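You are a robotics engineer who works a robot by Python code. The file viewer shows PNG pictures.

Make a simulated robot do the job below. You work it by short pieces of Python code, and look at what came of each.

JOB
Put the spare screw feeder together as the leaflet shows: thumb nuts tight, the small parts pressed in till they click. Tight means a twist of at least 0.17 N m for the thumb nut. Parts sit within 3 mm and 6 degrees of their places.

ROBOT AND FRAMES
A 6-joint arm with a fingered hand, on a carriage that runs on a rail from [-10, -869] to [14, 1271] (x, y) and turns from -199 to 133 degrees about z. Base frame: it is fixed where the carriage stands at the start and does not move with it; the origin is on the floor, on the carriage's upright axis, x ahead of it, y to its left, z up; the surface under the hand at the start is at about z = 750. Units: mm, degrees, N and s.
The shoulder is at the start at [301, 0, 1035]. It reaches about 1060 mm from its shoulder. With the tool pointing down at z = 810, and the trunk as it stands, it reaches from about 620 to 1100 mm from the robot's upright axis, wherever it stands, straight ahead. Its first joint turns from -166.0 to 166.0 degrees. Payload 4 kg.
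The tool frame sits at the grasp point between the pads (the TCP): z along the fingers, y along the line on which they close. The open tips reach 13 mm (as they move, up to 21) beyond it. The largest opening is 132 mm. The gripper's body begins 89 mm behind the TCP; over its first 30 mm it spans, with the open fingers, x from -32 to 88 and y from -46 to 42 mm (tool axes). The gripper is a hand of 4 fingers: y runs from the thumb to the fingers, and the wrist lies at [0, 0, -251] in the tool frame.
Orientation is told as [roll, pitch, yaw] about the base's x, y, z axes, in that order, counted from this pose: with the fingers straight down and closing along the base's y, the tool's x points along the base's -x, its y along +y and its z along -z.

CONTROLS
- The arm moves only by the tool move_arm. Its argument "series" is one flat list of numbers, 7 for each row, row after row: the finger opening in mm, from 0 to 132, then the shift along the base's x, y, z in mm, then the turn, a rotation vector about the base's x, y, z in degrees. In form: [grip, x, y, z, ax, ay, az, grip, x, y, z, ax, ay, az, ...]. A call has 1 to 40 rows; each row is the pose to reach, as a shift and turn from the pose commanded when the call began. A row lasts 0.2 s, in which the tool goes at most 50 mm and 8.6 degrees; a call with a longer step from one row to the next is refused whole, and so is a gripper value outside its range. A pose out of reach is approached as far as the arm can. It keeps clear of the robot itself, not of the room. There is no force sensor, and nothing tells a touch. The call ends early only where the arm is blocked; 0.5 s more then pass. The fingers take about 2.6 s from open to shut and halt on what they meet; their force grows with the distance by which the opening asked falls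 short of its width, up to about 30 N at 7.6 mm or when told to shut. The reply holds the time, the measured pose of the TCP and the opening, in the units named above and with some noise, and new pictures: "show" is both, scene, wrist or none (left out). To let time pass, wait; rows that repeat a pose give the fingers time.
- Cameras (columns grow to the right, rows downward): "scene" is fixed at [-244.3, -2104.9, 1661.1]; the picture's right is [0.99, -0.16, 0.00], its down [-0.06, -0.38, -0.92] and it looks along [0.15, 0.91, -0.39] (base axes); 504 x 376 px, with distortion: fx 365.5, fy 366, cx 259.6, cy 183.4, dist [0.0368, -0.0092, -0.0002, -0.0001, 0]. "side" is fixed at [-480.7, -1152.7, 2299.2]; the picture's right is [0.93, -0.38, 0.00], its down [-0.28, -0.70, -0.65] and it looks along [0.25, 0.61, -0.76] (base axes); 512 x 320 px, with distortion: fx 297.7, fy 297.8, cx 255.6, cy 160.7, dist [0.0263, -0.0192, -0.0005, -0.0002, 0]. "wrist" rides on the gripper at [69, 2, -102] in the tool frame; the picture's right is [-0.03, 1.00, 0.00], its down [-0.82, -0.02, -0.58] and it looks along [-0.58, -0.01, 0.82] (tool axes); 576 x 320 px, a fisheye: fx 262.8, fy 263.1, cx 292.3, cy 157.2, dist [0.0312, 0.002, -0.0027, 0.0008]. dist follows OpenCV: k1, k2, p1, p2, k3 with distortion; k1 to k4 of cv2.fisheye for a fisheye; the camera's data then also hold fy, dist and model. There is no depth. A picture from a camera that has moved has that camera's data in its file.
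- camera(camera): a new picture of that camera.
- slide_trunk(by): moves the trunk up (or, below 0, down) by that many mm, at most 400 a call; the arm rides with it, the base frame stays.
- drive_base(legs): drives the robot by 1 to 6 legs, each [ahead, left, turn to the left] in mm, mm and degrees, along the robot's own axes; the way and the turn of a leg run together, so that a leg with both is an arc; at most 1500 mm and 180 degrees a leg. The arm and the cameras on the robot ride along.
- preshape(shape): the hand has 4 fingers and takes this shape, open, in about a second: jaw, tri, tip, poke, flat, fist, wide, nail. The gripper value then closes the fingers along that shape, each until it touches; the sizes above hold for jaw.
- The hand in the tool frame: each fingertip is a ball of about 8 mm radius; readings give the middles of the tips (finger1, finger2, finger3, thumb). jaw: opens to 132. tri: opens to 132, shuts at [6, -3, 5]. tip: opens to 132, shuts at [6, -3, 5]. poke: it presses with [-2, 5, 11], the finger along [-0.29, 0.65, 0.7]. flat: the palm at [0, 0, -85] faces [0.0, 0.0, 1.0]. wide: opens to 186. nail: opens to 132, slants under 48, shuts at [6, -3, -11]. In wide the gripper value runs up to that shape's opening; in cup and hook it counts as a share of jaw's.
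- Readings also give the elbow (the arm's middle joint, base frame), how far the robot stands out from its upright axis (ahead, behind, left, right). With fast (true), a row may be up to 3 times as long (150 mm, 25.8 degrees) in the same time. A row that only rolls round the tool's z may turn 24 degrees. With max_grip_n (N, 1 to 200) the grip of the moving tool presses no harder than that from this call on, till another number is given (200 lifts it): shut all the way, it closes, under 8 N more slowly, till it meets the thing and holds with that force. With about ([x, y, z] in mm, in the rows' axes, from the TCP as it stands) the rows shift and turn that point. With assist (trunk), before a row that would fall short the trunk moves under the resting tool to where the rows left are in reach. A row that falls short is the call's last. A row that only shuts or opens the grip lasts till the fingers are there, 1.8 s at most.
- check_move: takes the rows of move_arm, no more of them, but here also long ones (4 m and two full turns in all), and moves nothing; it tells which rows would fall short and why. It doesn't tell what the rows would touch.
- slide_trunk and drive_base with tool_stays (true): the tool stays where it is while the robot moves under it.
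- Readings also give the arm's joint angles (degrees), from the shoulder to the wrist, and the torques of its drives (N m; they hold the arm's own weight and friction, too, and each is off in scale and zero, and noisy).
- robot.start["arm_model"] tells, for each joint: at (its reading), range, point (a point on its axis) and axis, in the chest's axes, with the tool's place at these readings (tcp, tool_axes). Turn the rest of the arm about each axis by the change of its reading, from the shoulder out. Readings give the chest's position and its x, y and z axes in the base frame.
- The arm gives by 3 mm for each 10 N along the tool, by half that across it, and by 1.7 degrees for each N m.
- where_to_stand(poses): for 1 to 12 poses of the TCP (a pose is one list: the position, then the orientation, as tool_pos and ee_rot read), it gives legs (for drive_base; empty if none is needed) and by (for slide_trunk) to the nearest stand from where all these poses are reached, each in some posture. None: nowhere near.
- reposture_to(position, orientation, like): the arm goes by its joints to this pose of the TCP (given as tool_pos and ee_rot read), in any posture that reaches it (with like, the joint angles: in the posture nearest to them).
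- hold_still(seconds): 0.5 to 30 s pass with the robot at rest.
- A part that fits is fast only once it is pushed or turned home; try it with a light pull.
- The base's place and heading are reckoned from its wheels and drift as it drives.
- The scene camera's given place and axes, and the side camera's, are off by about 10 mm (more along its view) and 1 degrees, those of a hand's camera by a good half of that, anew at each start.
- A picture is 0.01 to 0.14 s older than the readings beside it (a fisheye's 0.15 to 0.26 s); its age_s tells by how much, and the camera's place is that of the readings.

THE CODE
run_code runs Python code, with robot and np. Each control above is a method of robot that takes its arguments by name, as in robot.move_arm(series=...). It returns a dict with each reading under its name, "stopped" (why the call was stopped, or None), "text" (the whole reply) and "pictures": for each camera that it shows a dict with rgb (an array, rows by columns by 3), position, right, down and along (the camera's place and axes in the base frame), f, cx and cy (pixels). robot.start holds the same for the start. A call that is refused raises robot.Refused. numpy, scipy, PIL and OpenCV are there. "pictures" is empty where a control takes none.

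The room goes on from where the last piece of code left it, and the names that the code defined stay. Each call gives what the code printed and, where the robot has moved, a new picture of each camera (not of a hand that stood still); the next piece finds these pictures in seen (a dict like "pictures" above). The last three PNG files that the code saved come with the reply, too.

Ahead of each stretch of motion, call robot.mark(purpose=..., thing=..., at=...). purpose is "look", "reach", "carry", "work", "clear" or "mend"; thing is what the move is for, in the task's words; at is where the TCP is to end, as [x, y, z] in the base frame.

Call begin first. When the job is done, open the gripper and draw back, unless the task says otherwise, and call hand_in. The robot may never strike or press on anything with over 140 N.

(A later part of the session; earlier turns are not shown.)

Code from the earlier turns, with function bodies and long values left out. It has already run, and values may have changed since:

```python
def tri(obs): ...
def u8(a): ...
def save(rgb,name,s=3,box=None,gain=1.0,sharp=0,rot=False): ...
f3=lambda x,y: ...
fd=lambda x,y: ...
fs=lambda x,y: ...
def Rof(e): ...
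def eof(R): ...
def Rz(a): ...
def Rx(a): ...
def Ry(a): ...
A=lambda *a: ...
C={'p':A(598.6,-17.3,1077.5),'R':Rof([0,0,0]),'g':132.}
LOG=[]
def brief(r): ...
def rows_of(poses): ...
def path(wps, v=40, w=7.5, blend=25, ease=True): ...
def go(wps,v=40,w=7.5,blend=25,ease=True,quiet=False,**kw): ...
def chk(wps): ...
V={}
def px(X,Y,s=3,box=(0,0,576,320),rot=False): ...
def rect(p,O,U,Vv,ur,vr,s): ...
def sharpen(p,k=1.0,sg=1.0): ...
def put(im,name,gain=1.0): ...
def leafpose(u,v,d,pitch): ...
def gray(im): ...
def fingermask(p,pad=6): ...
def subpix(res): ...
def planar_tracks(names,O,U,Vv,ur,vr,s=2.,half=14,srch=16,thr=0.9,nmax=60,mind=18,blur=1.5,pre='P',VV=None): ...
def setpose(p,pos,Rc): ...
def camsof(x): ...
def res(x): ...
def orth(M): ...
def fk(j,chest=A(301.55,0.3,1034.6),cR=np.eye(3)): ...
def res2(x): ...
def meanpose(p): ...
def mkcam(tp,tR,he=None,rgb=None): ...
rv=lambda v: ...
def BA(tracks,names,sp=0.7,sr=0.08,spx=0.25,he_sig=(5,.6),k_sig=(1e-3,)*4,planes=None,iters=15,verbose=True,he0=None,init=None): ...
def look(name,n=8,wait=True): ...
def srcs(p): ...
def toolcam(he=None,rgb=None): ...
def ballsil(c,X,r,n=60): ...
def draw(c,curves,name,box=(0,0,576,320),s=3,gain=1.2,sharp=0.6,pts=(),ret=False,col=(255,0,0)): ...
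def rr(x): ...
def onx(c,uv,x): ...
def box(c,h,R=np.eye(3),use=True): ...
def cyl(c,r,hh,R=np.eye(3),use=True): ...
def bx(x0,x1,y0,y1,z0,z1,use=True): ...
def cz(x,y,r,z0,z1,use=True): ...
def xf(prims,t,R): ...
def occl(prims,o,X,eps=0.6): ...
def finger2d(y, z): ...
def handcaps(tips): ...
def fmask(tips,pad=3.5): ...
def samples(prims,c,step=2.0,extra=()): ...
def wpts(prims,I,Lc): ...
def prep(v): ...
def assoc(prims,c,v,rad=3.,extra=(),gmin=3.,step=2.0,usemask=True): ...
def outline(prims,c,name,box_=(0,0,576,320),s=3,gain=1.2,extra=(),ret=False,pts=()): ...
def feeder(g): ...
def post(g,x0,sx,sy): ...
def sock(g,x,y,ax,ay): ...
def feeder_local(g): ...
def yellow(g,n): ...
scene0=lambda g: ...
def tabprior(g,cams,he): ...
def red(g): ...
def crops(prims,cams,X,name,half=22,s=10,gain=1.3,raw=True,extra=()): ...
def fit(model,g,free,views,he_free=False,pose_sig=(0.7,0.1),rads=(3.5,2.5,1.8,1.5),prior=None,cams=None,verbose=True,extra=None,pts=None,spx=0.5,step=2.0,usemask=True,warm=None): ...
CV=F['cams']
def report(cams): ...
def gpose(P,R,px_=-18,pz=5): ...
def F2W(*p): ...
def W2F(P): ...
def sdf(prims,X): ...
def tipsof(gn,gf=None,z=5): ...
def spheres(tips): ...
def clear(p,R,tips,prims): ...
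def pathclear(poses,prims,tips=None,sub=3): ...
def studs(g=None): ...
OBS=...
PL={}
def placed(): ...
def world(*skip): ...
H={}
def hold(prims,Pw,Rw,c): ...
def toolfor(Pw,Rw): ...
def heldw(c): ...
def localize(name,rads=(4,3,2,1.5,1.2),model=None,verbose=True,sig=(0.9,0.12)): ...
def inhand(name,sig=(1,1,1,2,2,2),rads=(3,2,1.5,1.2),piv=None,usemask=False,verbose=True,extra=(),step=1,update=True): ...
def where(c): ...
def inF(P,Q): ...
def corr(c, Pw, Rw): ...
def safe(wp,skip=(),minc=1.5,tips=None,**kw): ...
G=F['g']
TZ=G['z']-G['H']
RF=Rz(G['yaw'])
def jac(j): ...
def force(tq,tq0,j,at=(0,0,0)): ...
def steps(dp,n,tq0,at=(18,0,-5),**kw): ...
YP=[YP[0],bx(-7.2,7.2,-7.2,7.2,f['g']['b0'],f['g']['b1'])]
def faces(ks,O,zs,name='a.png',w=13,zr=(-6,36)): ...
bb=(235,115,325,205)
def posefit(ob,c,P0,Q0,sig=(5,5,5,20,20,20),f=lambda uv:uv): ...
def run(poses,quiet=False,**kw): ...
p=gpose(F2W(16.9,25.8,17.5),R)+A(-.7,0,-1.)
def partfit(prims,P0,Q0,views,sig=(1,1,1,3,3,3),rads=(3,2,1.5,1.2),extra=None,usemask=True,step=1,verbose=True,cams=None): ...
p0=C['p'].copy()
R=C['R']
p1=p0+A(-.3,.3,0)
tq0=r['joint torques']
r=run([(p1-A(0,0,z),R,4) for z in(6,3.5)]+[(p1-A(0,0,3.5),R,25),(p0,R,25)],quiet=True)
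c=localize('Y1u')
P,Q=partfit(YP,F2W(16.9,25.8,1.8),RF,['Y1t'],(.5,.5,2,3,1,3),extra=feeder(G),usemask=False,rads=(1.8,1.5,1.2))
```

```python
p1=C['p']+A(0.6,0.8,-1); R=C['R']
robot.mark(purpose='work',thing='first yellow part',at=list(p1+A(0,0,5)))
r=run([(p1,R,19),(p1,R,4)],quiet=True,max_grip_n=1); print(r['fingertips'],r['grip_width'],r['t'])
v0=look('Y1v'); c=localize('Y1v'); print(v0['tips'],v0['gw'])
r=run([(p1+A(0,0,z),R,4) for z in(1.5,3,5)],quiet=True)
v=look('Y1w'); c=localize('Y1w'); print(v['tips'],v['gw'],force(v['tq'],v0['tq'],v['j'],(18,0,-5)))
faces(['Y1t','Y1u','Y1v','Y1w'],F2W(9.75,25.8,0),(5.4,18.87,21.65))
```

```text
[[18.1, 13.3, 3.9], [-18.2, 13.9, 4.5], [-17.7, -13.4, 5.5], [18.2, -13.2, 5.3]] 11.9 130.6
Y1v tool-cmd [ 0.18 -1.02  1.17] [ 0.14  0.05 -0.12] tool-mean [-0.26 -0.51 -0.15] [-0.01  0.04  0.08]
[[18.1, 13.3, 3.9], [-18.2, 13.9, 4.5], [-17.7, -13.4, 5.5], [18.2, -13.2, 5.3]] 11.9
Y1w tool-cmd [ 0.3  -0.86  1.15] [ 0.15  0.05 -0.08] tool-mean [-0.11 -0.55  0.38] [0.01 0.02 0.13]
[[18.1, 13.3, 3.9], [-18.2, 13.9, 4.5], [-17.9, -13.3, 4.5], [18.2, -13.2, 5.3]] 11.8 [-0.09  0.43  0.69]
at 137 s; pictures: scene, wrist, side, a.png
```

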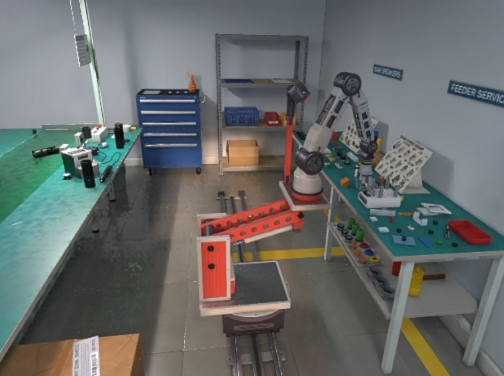

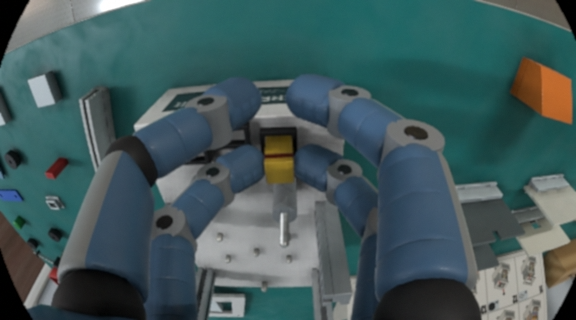

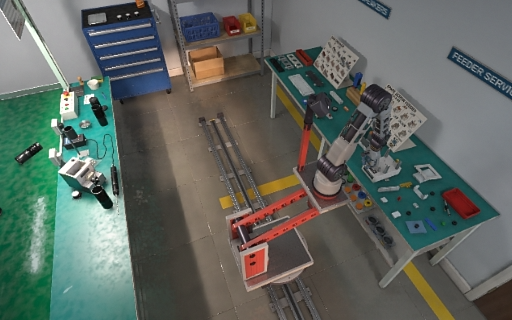

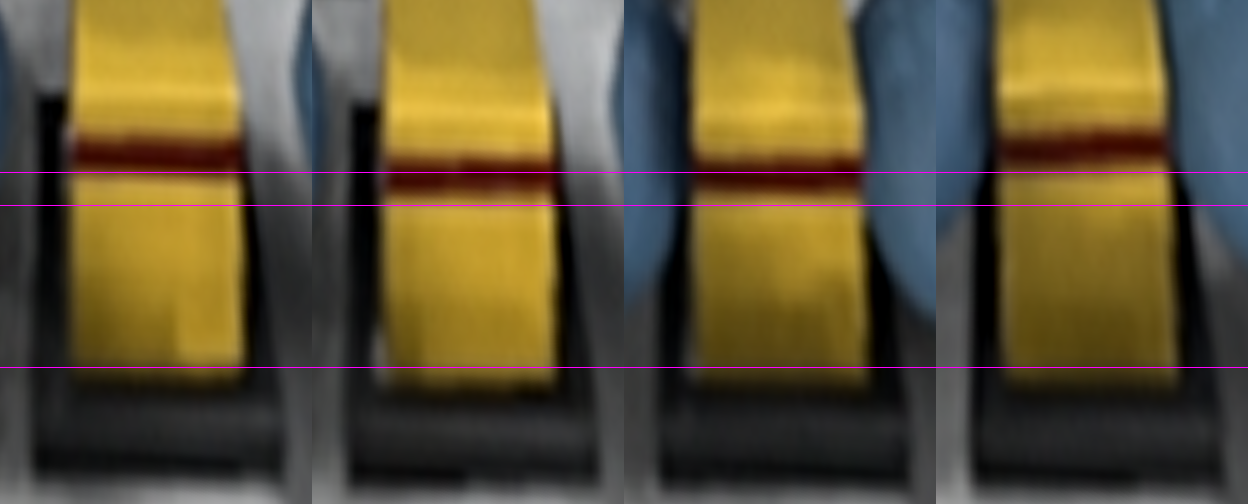

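```python
R=C['R']; p0=C['p'].copy()
ptop=gpose(F2W(16.9,25.8,25+8+5),R,pz=0)+A(-.2,.9,-1.1); print(p0,ptop)
robot.mark(purpose='work',thing='first yellow part',at=list(ptop-A(0,0,22)))
r=run([(p0,R,22),((p0+ptop)/2,R,22),(ptop,R,22),(ptop,R,0)],quiet=True,max_grip_n=200)
v=look('Y1x'); c=localize('Y1x'); tq0=v['tq']; print(v['tips'])
for z in(8,14,19,24):
    r=run([(ptop-A(0,0,z-2.5),R,0),(ptop-A(0,0,z),R,0)],quiet=True); f=force(r['joint torques'],tq0,r['joint angles'],(18,0,-8))
    print(z,A(r['tool_pos'])-C['p'],f,r['fingertips'])
    if f[2]>42: break
v=look('Y1y'); c=localize('Y1y',sig=(4,.6))
faces(['Y1u','Y1w','Y1x','Y1y'],F2W(9.75,25.8,0),(5.4,18.87,21.65))
```

```text
[ 643.52 -269.56  835.59] [ 643.42 -269.46  846.99]
Y1x tool-cmd [ 0.39 -0.22  2.07] [ 0.08 -0.02 -0.2 ] tool-mean [-0.6  -0.73  0.54] [0.02 0.08 0.  ]
[[17.6, 5.0, 4.8], [-18.3, 8.5, 5.7], [-18.0, -9.0, 6.9], [17.8, -6.1, 4.9]]
8 [0.18 0.86 9.01] [-3.53  1.02 18.6 ] [[17.6, 5.0, 4.8], [-18.3, 8.5, 5.7], [-18.4, -9.6, 4.9], [18.0, -5.0, 4.5]]
14 [ 0.68 -0.24 15.91] [-6.2  -1.38 33.84] [[17.8, 4.0, 3.3], [-18.3, 8.5, 5.7], [-17.0, -9.9, 5.3], [18.0, -5.0, 4.5]]
19 [ 0.18  0.56 20.21] [-7.87  0.94 44.17] [[17.8, 4.0, 3.3], [-17.8, 7.9, 3.0], [-17.0, -9.9, 5.3], [18.0, -5.0, 4.5]]
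Y1y tool-cmd [-0.06  0.05 18.25] [-0.09 -2.07 -0.21] tool-mean [-0.42 -0.8   1.78] [-0.31 -0.55 -0.03]
at 144 s; pictures: scene, wrist, side, a.png
```

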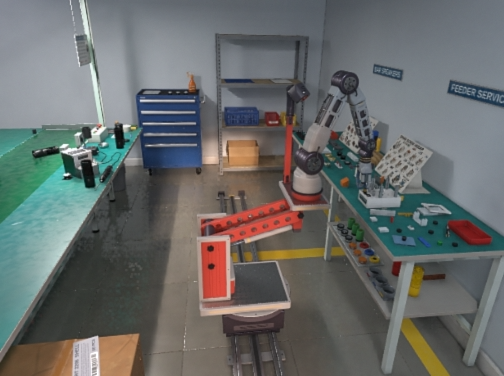

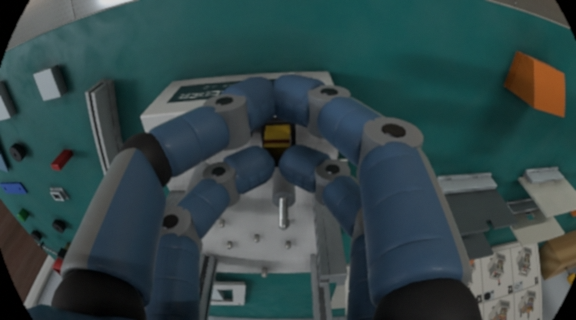

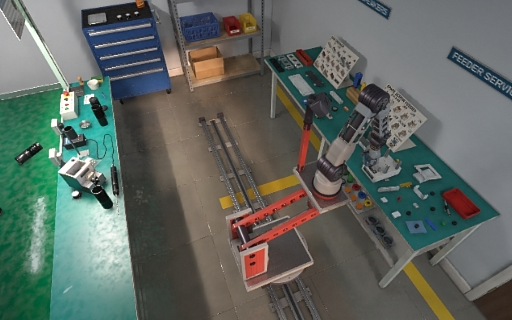

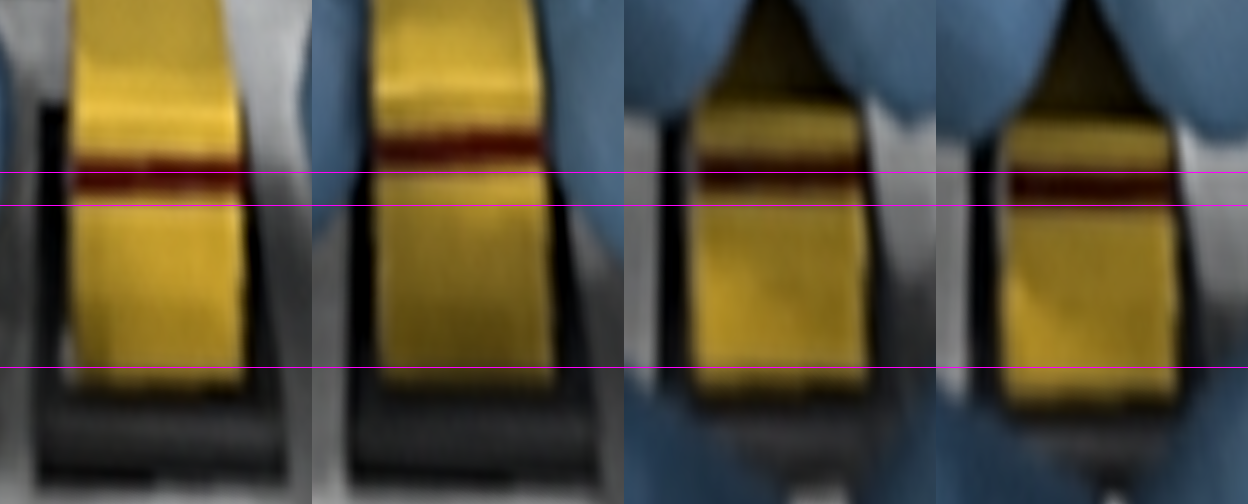

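```python
r=run([(ptop-A(0,0,z),R,0) for z in(12,5,-1)]+[(ptop+A(0,0,2),R,22),(ptop-A(0,0,7),R,25),(p1,R,25)],quiet=True)
v=look('Y1z'); c=localize('Y1z')
r=run([(p1,R,19),(p1,R,4)],quiet=True,max_grip_n=1); v0=look('Z1'); c=localize('Z1'); print(v0['tips'],v0['gw'])
for i,z in enumerate((2,4,6)):
    r=run([(p1+A(0,0,z),R,4)],quiet=True); v=look(f'Z{i+2}'); c=localize(f'Z{i+2}'); print(v['tips'],v['gw'],force(v['tq'],v0['tq'],v['j'],(18,0,-5)),v['tq'])
faces(['Y1z','Z1','Z2','Z3','Z4'],F2W(9.75,25.8,0),(5.4,18.87,21.65))
```

```text
Y1z tool-cmd [-0.02 -0.97  0.52] [ 0.17 -0.03 -0.15] tool-mean [-0.1  -0.83 -0.02] [ 0.01 -0.05  0.11]
Z1 tool-cmd [ 0.28 -0.45  0.81] [ 0.2   0.01 -0.18] tool-mean [-0.37 -0.6   0.34] [-0.   -0.01  0.07]
[[18.0, 13.2, 5.3], [-17.5, 14.6, 4.6], [-18.0, -14.1, 5.6], [17.6, -12.6, 4.7]] 9.6
Z2 tool-cmd [ 0.29 -0.62  0.51] [ 0.21  0.05 -0.15] tool-mean [-0.14 -0.2  -0.07] [0.   0.01 0.15]
[[18.0, 13.2, 5.3], [-17.5, 14.6, 4.6], [-18.0, -14.1, 5.6], [17.6, -12.6, 4.7]] 9.6 [ 0.06  1.11 -1.19] [-0.34, -14.96, 0.23, -2.53, 0.05, 0.04, -0.02]
Z3 tool-cmd [0.71 0.27 0.89] [ 0.23  0.04 -0.16] tool-mean [ 0.03 -0.43  0.45] [0.01 0.04 0.09]
[[18.0, 13.2, 5.3], [-17.5, 14.6, 4.6], [-18.0, -14.1, 5.6], [17.6, -12.6, 4.7]] 9.6 [-0.03  1.51 -0.1 ] [-0.23, -14.6, 0.26, -2.3, 0.01, 0.05, 0.0]
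Z4 tool-cmd [0.68 0.36 0.86] [ 0.24 -0.01 -0.19] tool-mean [-0.03 -0.39  0.24] [0.03 0.02 0.1 ]
[[18.0, 13.2, 5.3], [-17.5, 14.6, 4.6], [-17.6, -13.3, 5.7], [17.6, -12.6, 4.7]] 9.6 [-0.15  2.19  0.38] [0.09, -14.39, 0.2, -2.23, -0.03, 0.06, 0.0]
at 152 s; pictures: scene, wrist, side, a.png
```

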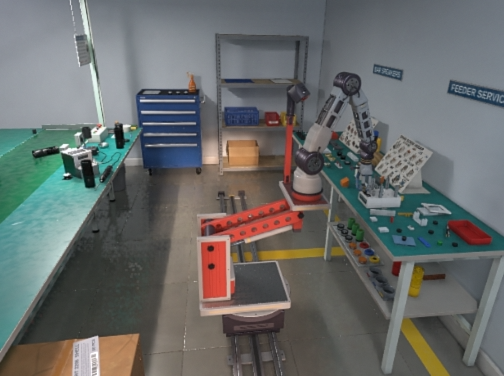

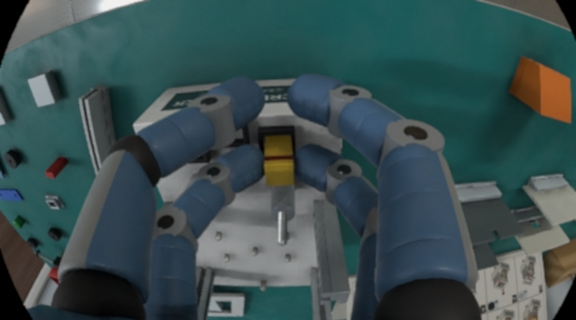

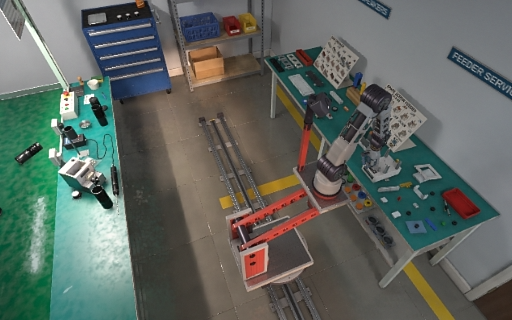

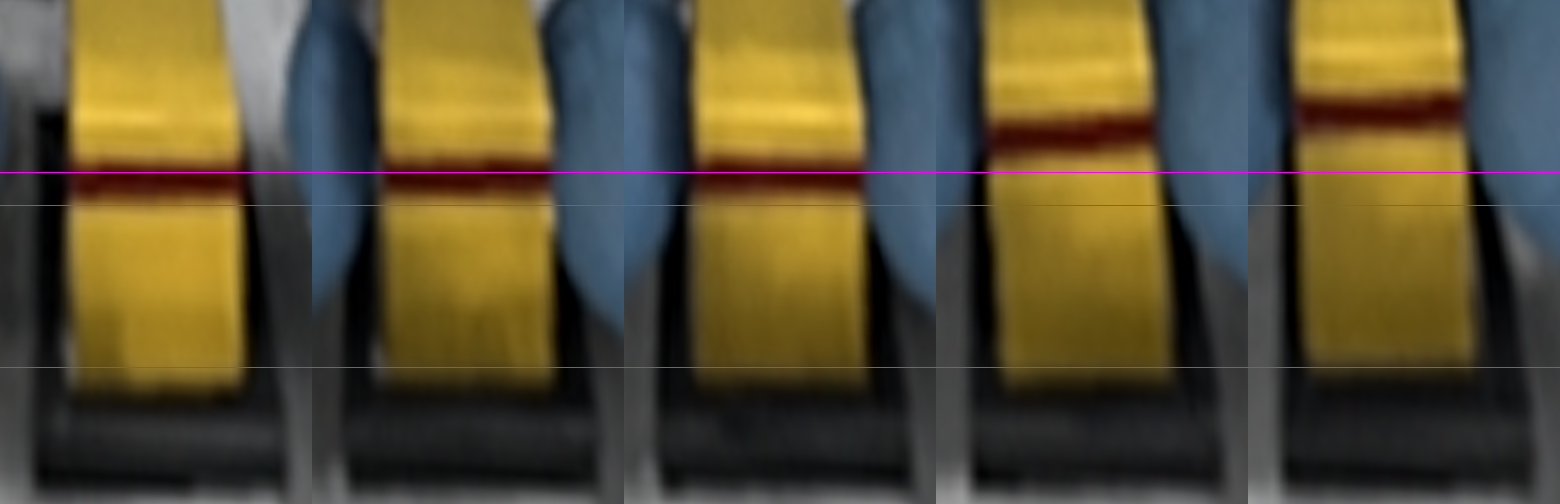

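```python
p2=p1+A(0,-.5,0)
r=run([(p2+A(0,0,z),R,4) for z in(4,2,0.5)],quiet=True); print(force(r['joint torques'],v0['tq'],r['joint angles'],(18,0,-20)))
r=run([(p2+A(0,0,z),R,4) for z in(0.5,0,-2,-4.5,-6.5)],quiet=True,max_grip_n=200); print(force(r['joint torques'],v0['tq'],r['joint angles'],(18,0,-20)))
robot.mark(purpose='clear',thing='first yellow part',at=list(p2+A(0,0,2)))
r=run([(p2+A(0,0,-3),R,4),(p2+A(0,0,-3),R,26),(p2+A(0,0,2),R,26)],quiet=True)
v=look('Z5'); c=localize('Z5')
P,Q=partfit(YP,F2W(16.9,25.8,0.3),RF,['Z5'],(.5,.5,2,3,1,3),extra=feeder(G),usemask=False,rads=(1.8,1.5,1.2)); print(inF(P,Q))
faces(['Y1t','Y1u','Y1z','Z5'],F2W(9.75,25.8,0),(5.4,18.87,21.65))
```

```text
[0.08 0.32 1.08]
[-1.73 -1.34  8.73]
Z5 tool-cmd [0.88 0.41 0.56] [ 0.12  0.09 -0.11] tool-mean [ 0.41 -0.85  0.74] [-0.    0.07  0.13]
tx=0.30(0.40) ty=0.10(0.26) tz=-1.10(0.70) ax=0.01(0.67) ay=0.23(0.87) az=-1.61(0.97)
   Z5 111 med 0.18 
(array([17.2, 25.9, -0.8]), array([ 0.  ,  0.23, -1.61]))
at 157 s; pictures: scene, wrist, side, a.png
```

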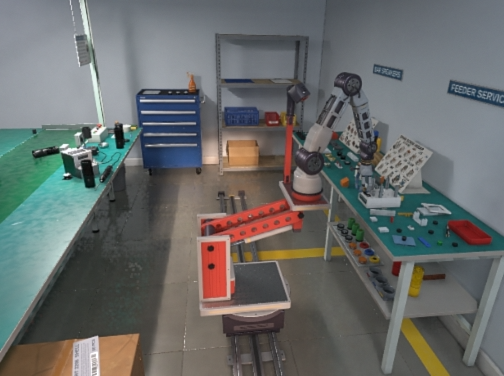

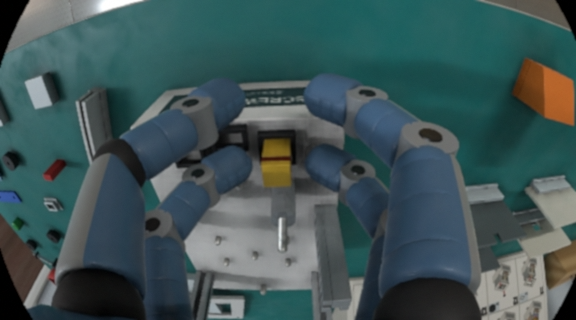

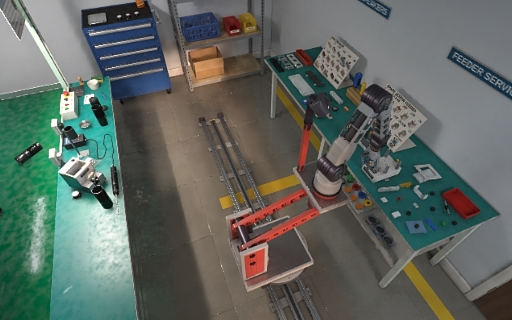

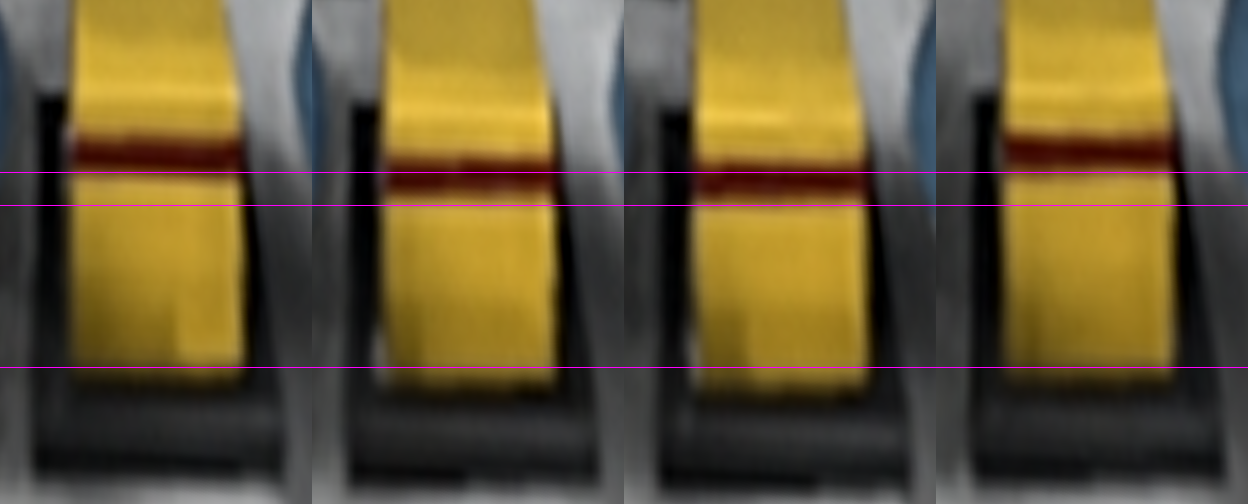

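```python
p3=C['p']+A(-.6,-.4,-.5)
robot.mark(purpose='work',thing='first yellow part',at=list(p3-A(0,0,11)))
r=run([(p3,R,19),(p3,R,4)],quiet=True); v0=look('Z6'); c=localize('Z6'); tq0=v0['tq']
r=run([(p3-A(0,0,z),R,4) for z in(2,4.5,7,9.5,11.5)],quiet=True); v=look('Z7'); c=localize('Z7',sig=(3,.4)); print(force(v['tq'],tq0,v['j'],(18,0,-20)))
r=run([(p3-A(0,0,z),R,4) for z in(8,5.5)],quiet=True); v=look('Z8'); c=localize('Z8',sig=(3,.4)); print(force(v['tq'],tq0,v['j'],(18,0,-20)))
robot.mark(purpose='clear',thing='first yellow part',at=list(p3))
r=run([(C['p'],R,26),(p3,R,26)],quiet=True)
v=look('Z9'); c=localize('Z9')
faces(['Z5','Z6','Z7','Z8','Z9'],F2W(9.75,25.8,0),(5.4,18.87,21.65))
```

```text
Z6 tool-cmd [1.23 1.02 0.91] [ 0.13  0.04 -0.18] tool-mean [ 0.25 -0.58  0.73] [-0.    0.02  0.07]
Z7 tool-cmd [0.98 0.38 7.64] [ 0.16 -0.66 -0.12] tool-mean [-0.14 -0.36  1.82] [ 0.04 -0.04  0.13]
[-0.03 -1.08 14.41]
Z8 tool-cmd [0.97 0.25 2.5 ] [ 0.17 -0.18 -0.07] tool-mean [ 0.24 -0.36  0.56] [0.03 0.01 0.1 ]
[0.24 1.7  2.68]
Z9 tool-cmd [0.58 0.25 1.  ] [ 0.21 -0.02 -0.11] tool-mean [-0.43 -0.67  0.26] [0.04 0.01 0.1 ]
at 168 s; pictures: scene, wrist, side, a.png
```

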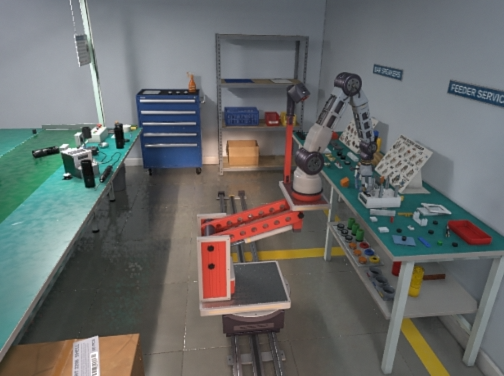

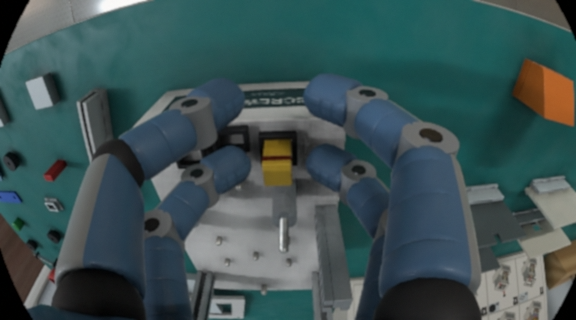

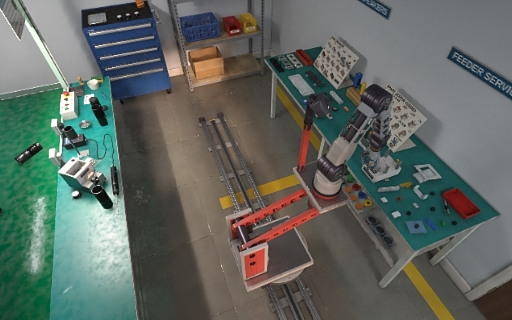

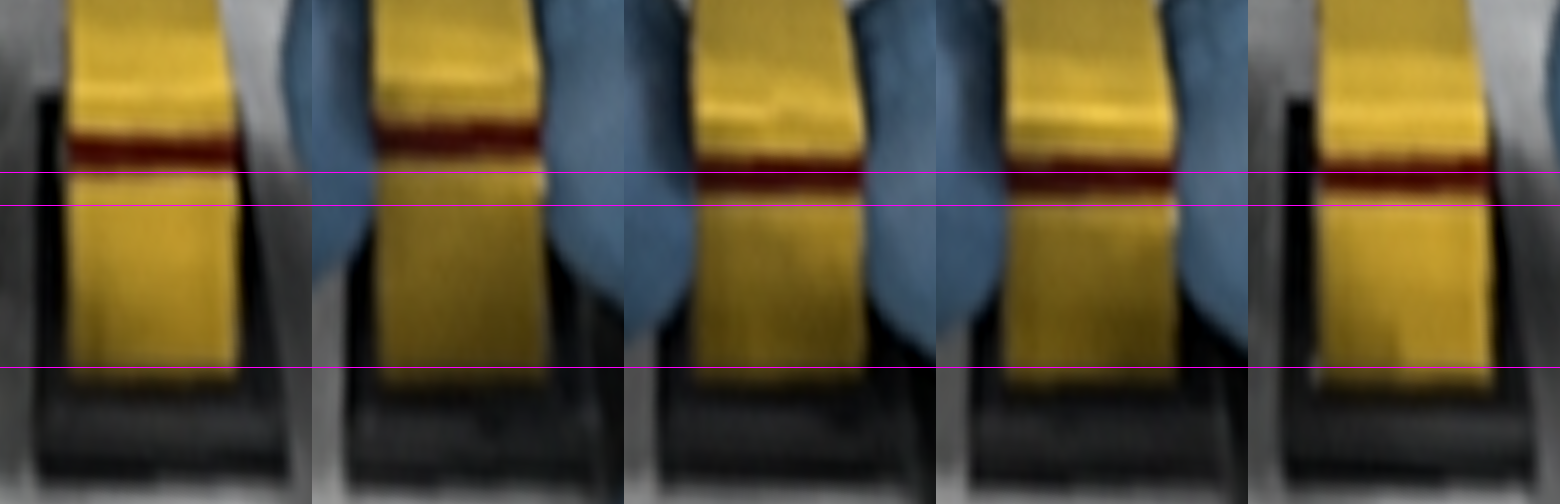

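```python
C['p']=C['p']+A(.3,0,.7)
def shiftcmd(d): C['p']=C['p']+A(d)
OBS['y2']=yellow(G,'y2')
R=Rof([0,0,-92]); p=gpose((895.3,-276.6,TZ+18),R); print(p,clear(p,R,tipsof(26),world('y2','table')))
robot.mark(purpose='reach',thing='second yellow part',at=list(p))
r=safe([(C['p']+A(-3,0,50),None,None),((680,-280,930),Rof([0,0,-12]),None),((865,-268,930),Rof([0,0,-85]),None),(p+A(4,0,100),R,None),(p+A(1,0,35),R,None)],v=40,w=8,blend=25)
v=look('Y2a'); c=localize('Y2a')
f=fit(lambda g:yellow(g,'y2'),G,['y2x','y2y','y2a'],['Y2a'],cams=CV,rads=(4,3,2,1.5),step=1,usemask=False)
outline(feeder(G)+yellow(f['g'],'y2'),c,'a.png',(130,60,450,280),5,1.4)
```

```text
[ 895.93 -258.61  773.1 ] (np.float64(-0.7536133670755092), np.int64(0), array([-18.  , -45.84, -42.22]))
clear (np.float64(5.7), 'row', 0, 'of', 18, 'prim', array([ 662., -271.,  830.]), 'hand', array([-18.,  21.,   5.]))
t 172.0 pos [898.6, -256.3, 808.6] rot [0.4, -0.3, -92.3] grip 26.0 stop None | cmd [ 896.9 -258.6  808.1] [  0.   0. -92.]
Y2a tool-cmd [1.9  0.12 0.68] [-0.3  -0.37 -0.36] tool-mean [-0.02 -0.6   0.29] [-0.04 -0.03 -0.09]
y2x=895.11(0.09) y2y=-277.75(0.14) y2a=-6.45(0.78)
   Y2a 159 med 0.45
at 173 s; pictures: scene, wrist, side, a.png
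```

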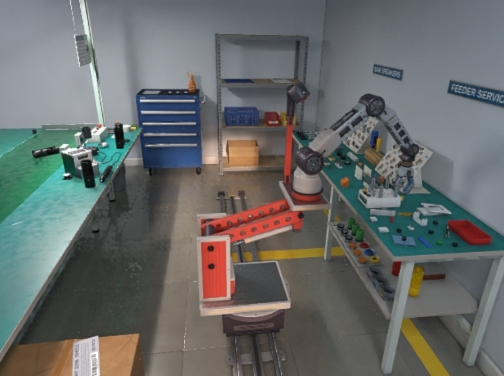

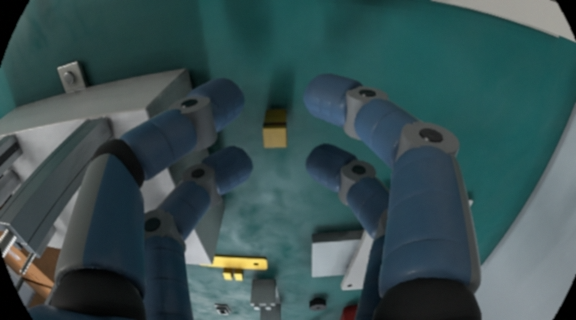

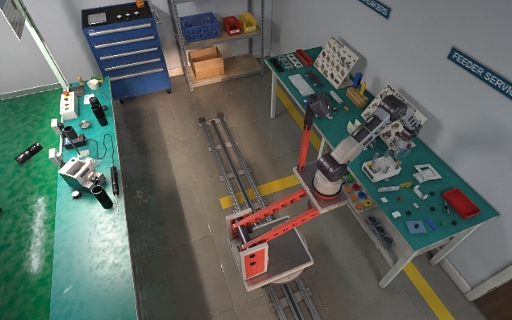

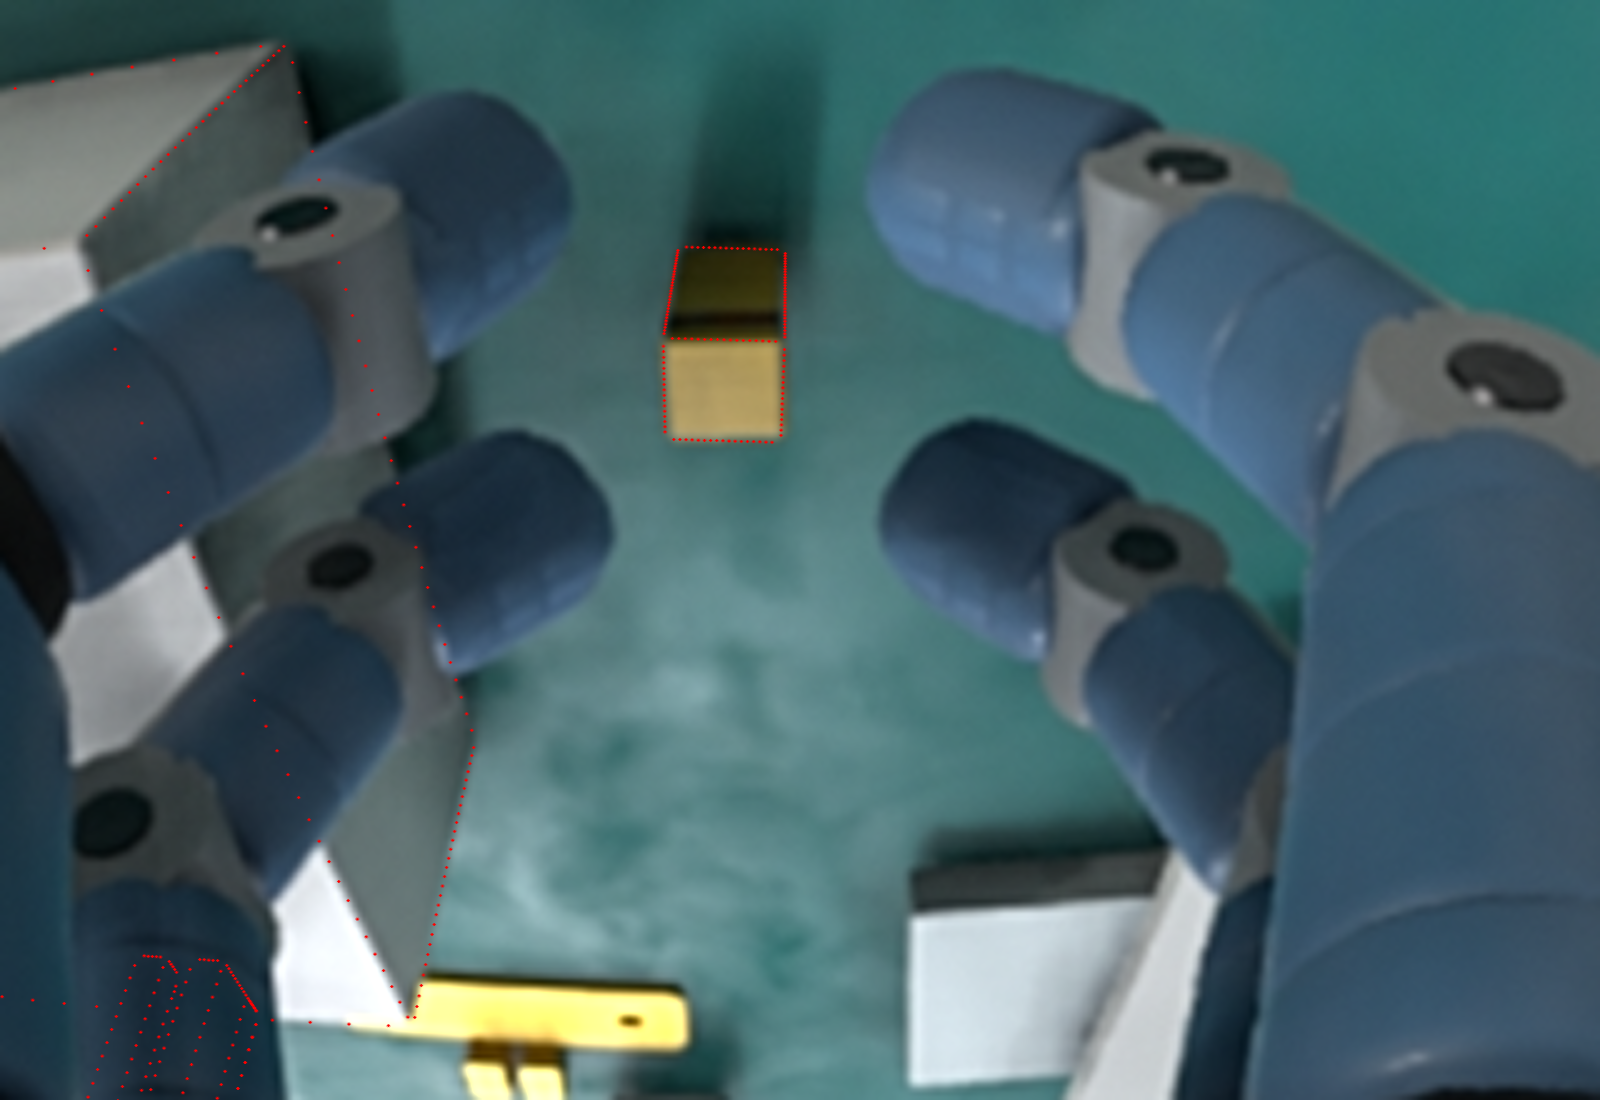

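```python
G.update({k:f['g'][k] for k in('y2x','y2y','y2a')}); G['y2y']=-277.4; G['y2a']=-5.5; OBS['y2']=yellow(G,'y2')
def aim(c,p,R): return C['p']+(p-c['tp']),R@c['tR'].T@C['R']
R=Rof([0,0,G['y2a']-90])
R=Ry(2)@R; p=gpose((G['y2x']+1.2,G['y2y'],TZ+19),R); print(clear(p,R,tipsof(23),world('y2','table')))
p1,R1=aim(c,p,R)
r=go([(p1+A(0,0,16),R1,23),(p1,R1,23)],v=12)
v=look('Y2b'); c=localize('Y2b')
f=fit(lambda g:yellow(g,'y2'),G,['y2x','y2y','y2a'],['Y2b'],cams=CV,rads=(4,3,2,1.5),step=1,usemask=False)
print('in tool',(A(f['g']['y2x'],f['g']['y2y'],TZ+19)-c['tp'])@c['tR'])
outline(feeder(G)+yellow(f['g'],'y2'),c,'a.png',(130,60,450,280),4,1.4)
```

```text
(np.float64(3.5627038148051575), np.int64(0), array([-18.  , -44.96, -41.9 ]))
t 173.9 pos [897.8, -258.4, 773.4] rot [-2.0, -0.1, -95.1] grip 23.0 stop None | cmd [ 896.3 -259.6  773.4] [ -2.4   0.1 -95.1]
Y2b tool-cmd [ 1.16 -0.66  1.41] [-0.16 -0.3  -0.02] tool-mean [-0.13 -0.92  0.61] [ 0.05 -0.   -0.07]
y2x=895.23(0.07) y2y=-278.08(0.14) y2a=-7.88(0.61)
   Y2b 156 med 0.35 
in tool [-17.95  -0.43   5.7 ]
at 174 s; pictures: scene, wrist, side, a.png
```

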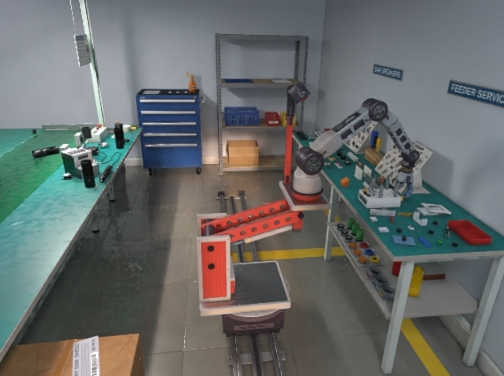

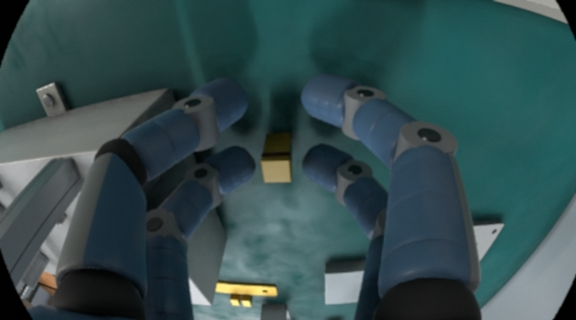

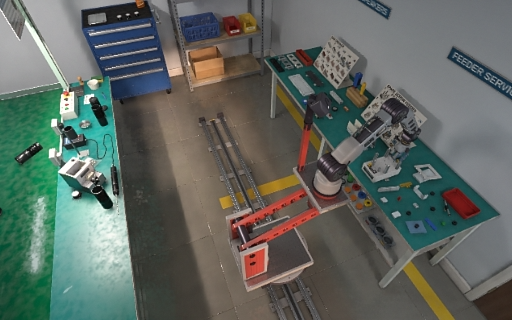

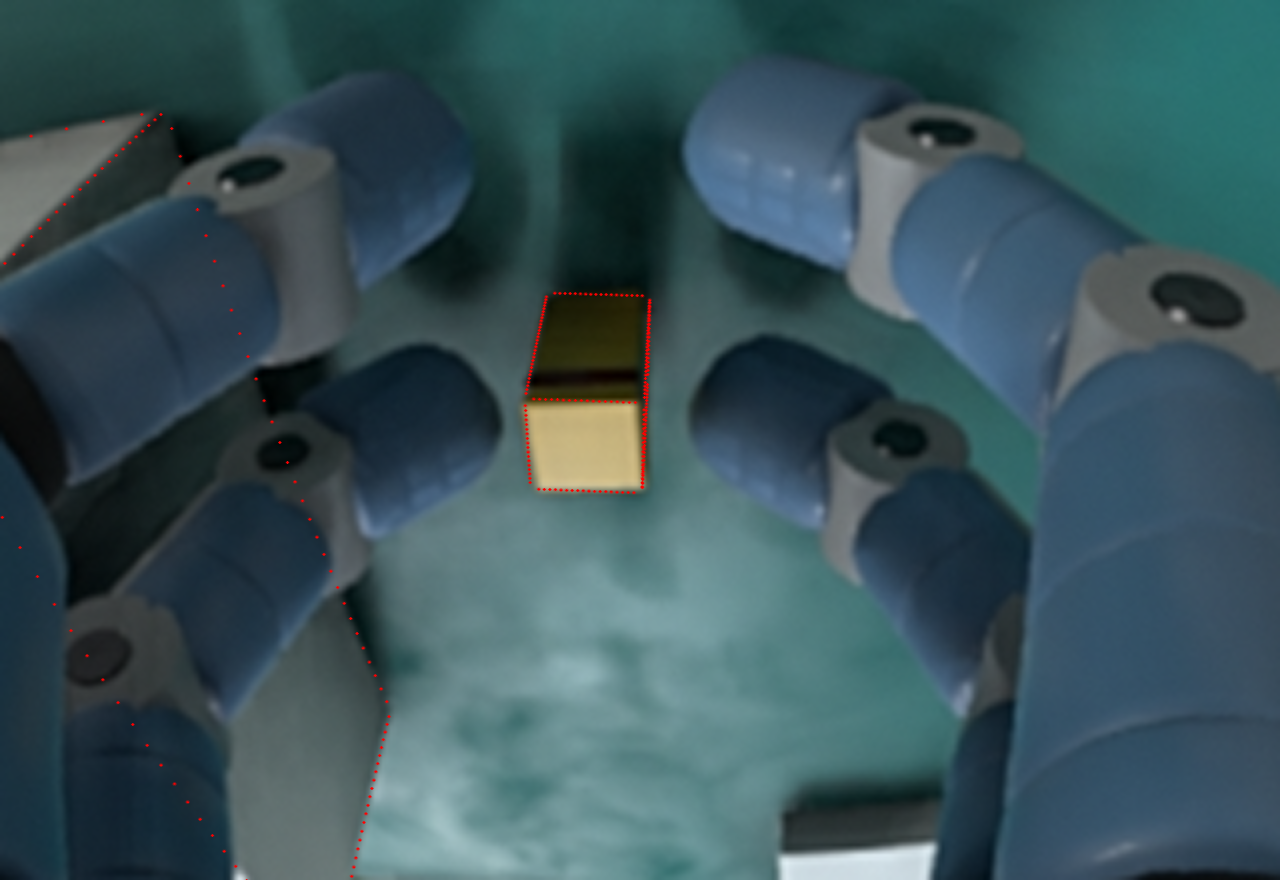

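```python
hold(YP,(f['g']['y2x'],f['g']['y2y'],TZ),Rz(f['g']['y2a']-90),c); H['t']=H['t']+A(0,0,-1); OBS.pop('y2')
p1=C['p']+A(0,0,-1); R1=Rz(-1.5)@C['R']; p1=p1+C['R']@A(-18,0,0)-R1@A(-18,0,0); H['R']=Rz(-1.5)@H['R']
r=run([(p1,R1,19),(p1,R1,4)],quiet=True)
v=look('Y2c'); c=localize('Y2c'); print(v['tips']); P,Q=inhand('Y2c',sig=(.25,2,2,3,1,3),piv=(-18,0,4)); print(P,H['t'])
p,R=toolfor(F2W(16.9,-25.8,9),RF); print(p,eof(R))
robot.mark(purpose='carry',thing='second yellow part',at=list(p))
r=safe([(C['p']+A(3,0,100),None,None),((868,-280,945),Rof([0,0,-85]),None),((690,-315,940),Rof([0,0,-8]),None),(p+A(0,0,50),R,None),(p,R,None)],tips=v['tips'],v=40,w=8,blend=25)
v=look('Y2d'); c=localize('Y2d'); P,Q=inhand('Y2d',sig=(.2,1,1,2,1.5,2),piv=(-18,0,4)); print(inF(P,Q),H['t'])
outline(feeder(G)+placed()+heldw(c),c,'a.png',(220,110,380,210),10,1.4)
```

```text
Y2c tool-cmd [ 1.06 -0.69  1.15] [-0.17 -0.3  -0.25] tool-mean [ 0.22 -0.59  0.93] [ 0.02 -0.03 -0.1 ]
[[18.4, 5.3, 1.9], [-18.4, 12.1, 5.4], [-17.8, -12.3, 5.3], [18.8, -5.5, 3.1]]
tx=-0.12(0.23) ty=0.45(0.06) tz=-0.85(0.33) ax=1.60(0.54) ay=0.74(0.65) az=-0.77(0.67)
   Y2c 208 med 0.34 
[ 895.04 -277.95  750.69] [-17.81   0.15  22.83]
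[ 642.74 -322.07  841.66] [-0.44 -0.83 -0.36]
clear (np.float64(6.6), 'row', 0, 'of', 20, 'prim', array([ 742., -298.,  780.]), 'hand', array([-18., -40., -40.]))
 part clear by row [46, 47, 50, 67, 67, 70, 63, 55, 50, 48, 48, 52, 53, 43, 37, 30, 27, 19, 13, 4]
t 181.1 pos [642.9, -320.7, 841.6] rot [0.0, -1.0, -0.6] grip 7.6 stop None | cmd [ 642.7 -322.1  841.7] [-0.4 -0.8 -0.4]
Y2d tool-cmd [ 0.    0.43 -0.5 ] [ 0.4  -0.11 -0.39] tool-mean [-0.29 -0.49 -0.08] [ 0.04  0.03 -0.12]
tx=0.00(0.18) ty=0.13(0.07) tz=0.28(0.28) ax=0.37(0.42) ay=0.52(0.57) az=-0.49(0.60)
   Y2d 218 med 0.29 
(array([ 16.77, -25.33,   8.25]), array([0.02, 0.43, 0.09])) [-17.63   0.15  23.11]
at 182 s; pictures: scene, wrist, side, a.png
```

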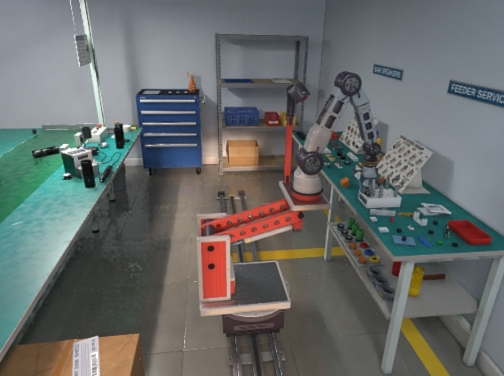

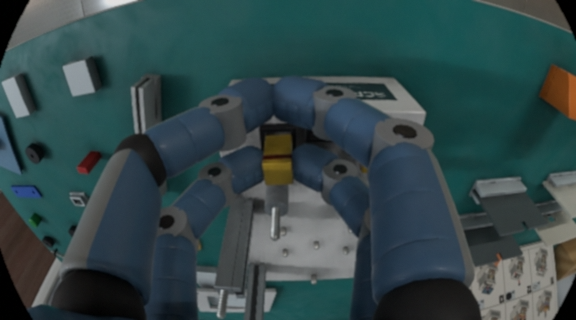

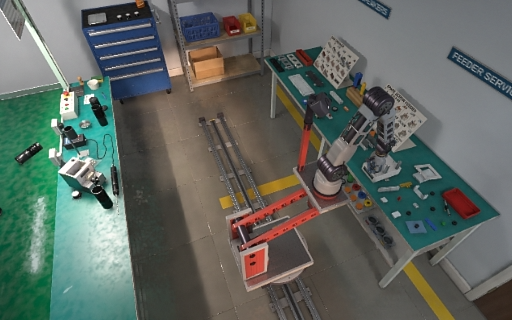

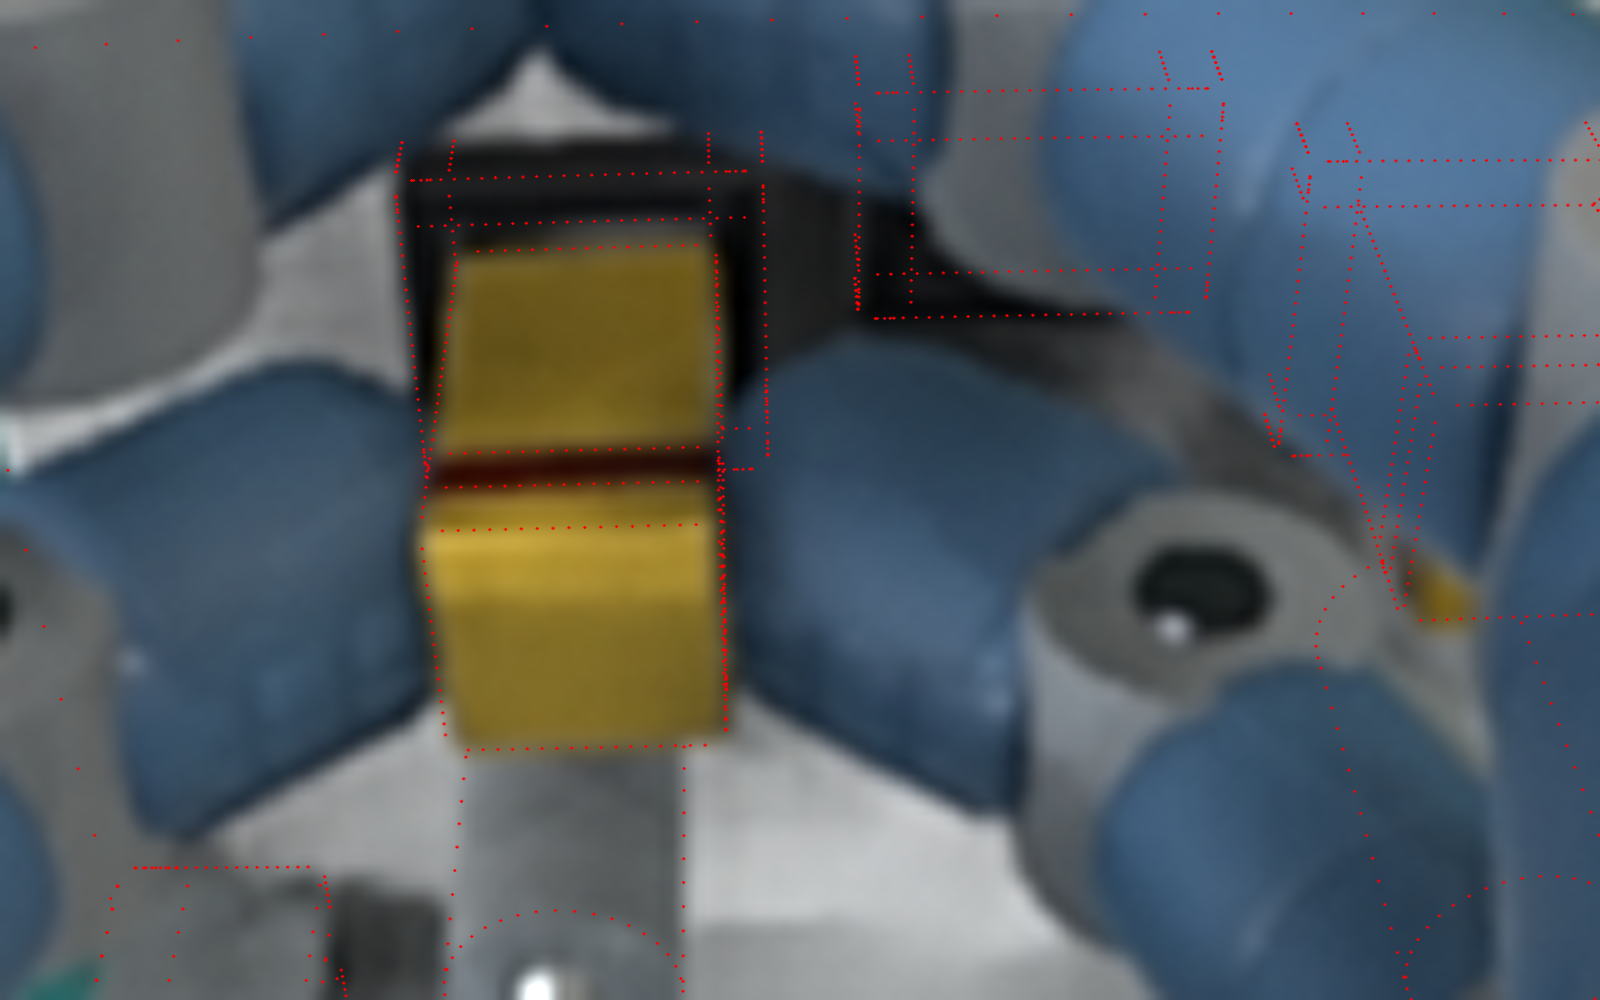

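```python
tq0=v['tq']; p1,R1=corr(c,F2W(17.0,-25.8,0),RF); R1=C['R']; p1=C['p']+(F2W(17.0,-25.7,0)-P); print(p1)
r=run([(p1+A(0,0,z),R1,4) for z in(6.5,4.5,3)],quiet=True)
v=look('Y2e'); c=localize('Y2e'); P,Q=inhand('Y2e',sig=(.2,1,1,2,1.5,2),piv=(-18,0,4),update=False,extra=feeder(G),rads=(1.8,1.5,1.2)); f_=force(v['tq'],tq0,v['j'],(18,0,-20)); print(inF(P,Q),f_)
for g_ in(18,20,22): print(g_,clear(c['tp']-A(0,0,5),c['tR'],tipsof(g_),PL['y1']))
assert W2F(P)[2]<4.4 and f_[2]<3
robot.mark(purpose='work',thing='second yellow part',at=list(p1-A(0,0,9)))
r=run([(p1+A(0,0,z),R1,4) for z in(1,-1.5,-4,-6.5,-9)],quiet=True); print(A(r['tool_pos'])-C['p'],force(r['joint torques'],tq0,r['joint angles'],(18,0,-20)))
r=run([(p1+A(0,0,z),R1,4) for z in(-5,-2)],quiet=True)
v=look('Y2f'); c=localize('Y2f',sig=(2,.3)); print(force(v['tq'],tq0,v['j'],(18,0,-20)))
faces(['Y2e','Y2f'],F2W(9.75,-25.8,0),(5.4,18.87,21.65))
```

```text
[ 642.96 -322.45  833.41]
Y2e tool-cmd [-0.12  0.81  0.33] [ 0.41 -0.16 -0.41] tool-mean [-0.12 -0.06 -0.28] [ 0.05  0.03 -0.16]
tx=-0.02(0.19) ty=-0.07(0.07) tz=0.02(0.29) ax=0.33(0.51) ay=0.19(0.94) az=0.54(0.62)
   Y2e 193 med 0.31 
(array([ 16.85, -25.5 ,   3.82]), array([-0.28,  0.56, -0.47])) [ 0.35 -0.13  0.13]
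18 (np.float64(2.4993768601903863), np.int64(0), array([-18.  ,  32.24,  -4.77]))
20 (np.float64(1.595562397738016), np.int64(0), array([-18.  ,  33.17,  -4.87]))
22 (np.float64(0.702847270604753), np.int64(0), array([-18.  ,  34.1 ,  -4.99]))
[ 0.94 -0.35  4.79] [ 0.25 -1.85 12.21]
Y2f tool-cmd [ 0.97  0.23 -0.18] [ 0.43 -0.09 -0.47] tool-mean [-0.32 -0.43  0.08] [ 0.1   0.01 -0.14]
[ 0.35 -1.25 -0.41]
at 186 s; pictures: scene, wrist, side, a.png
```

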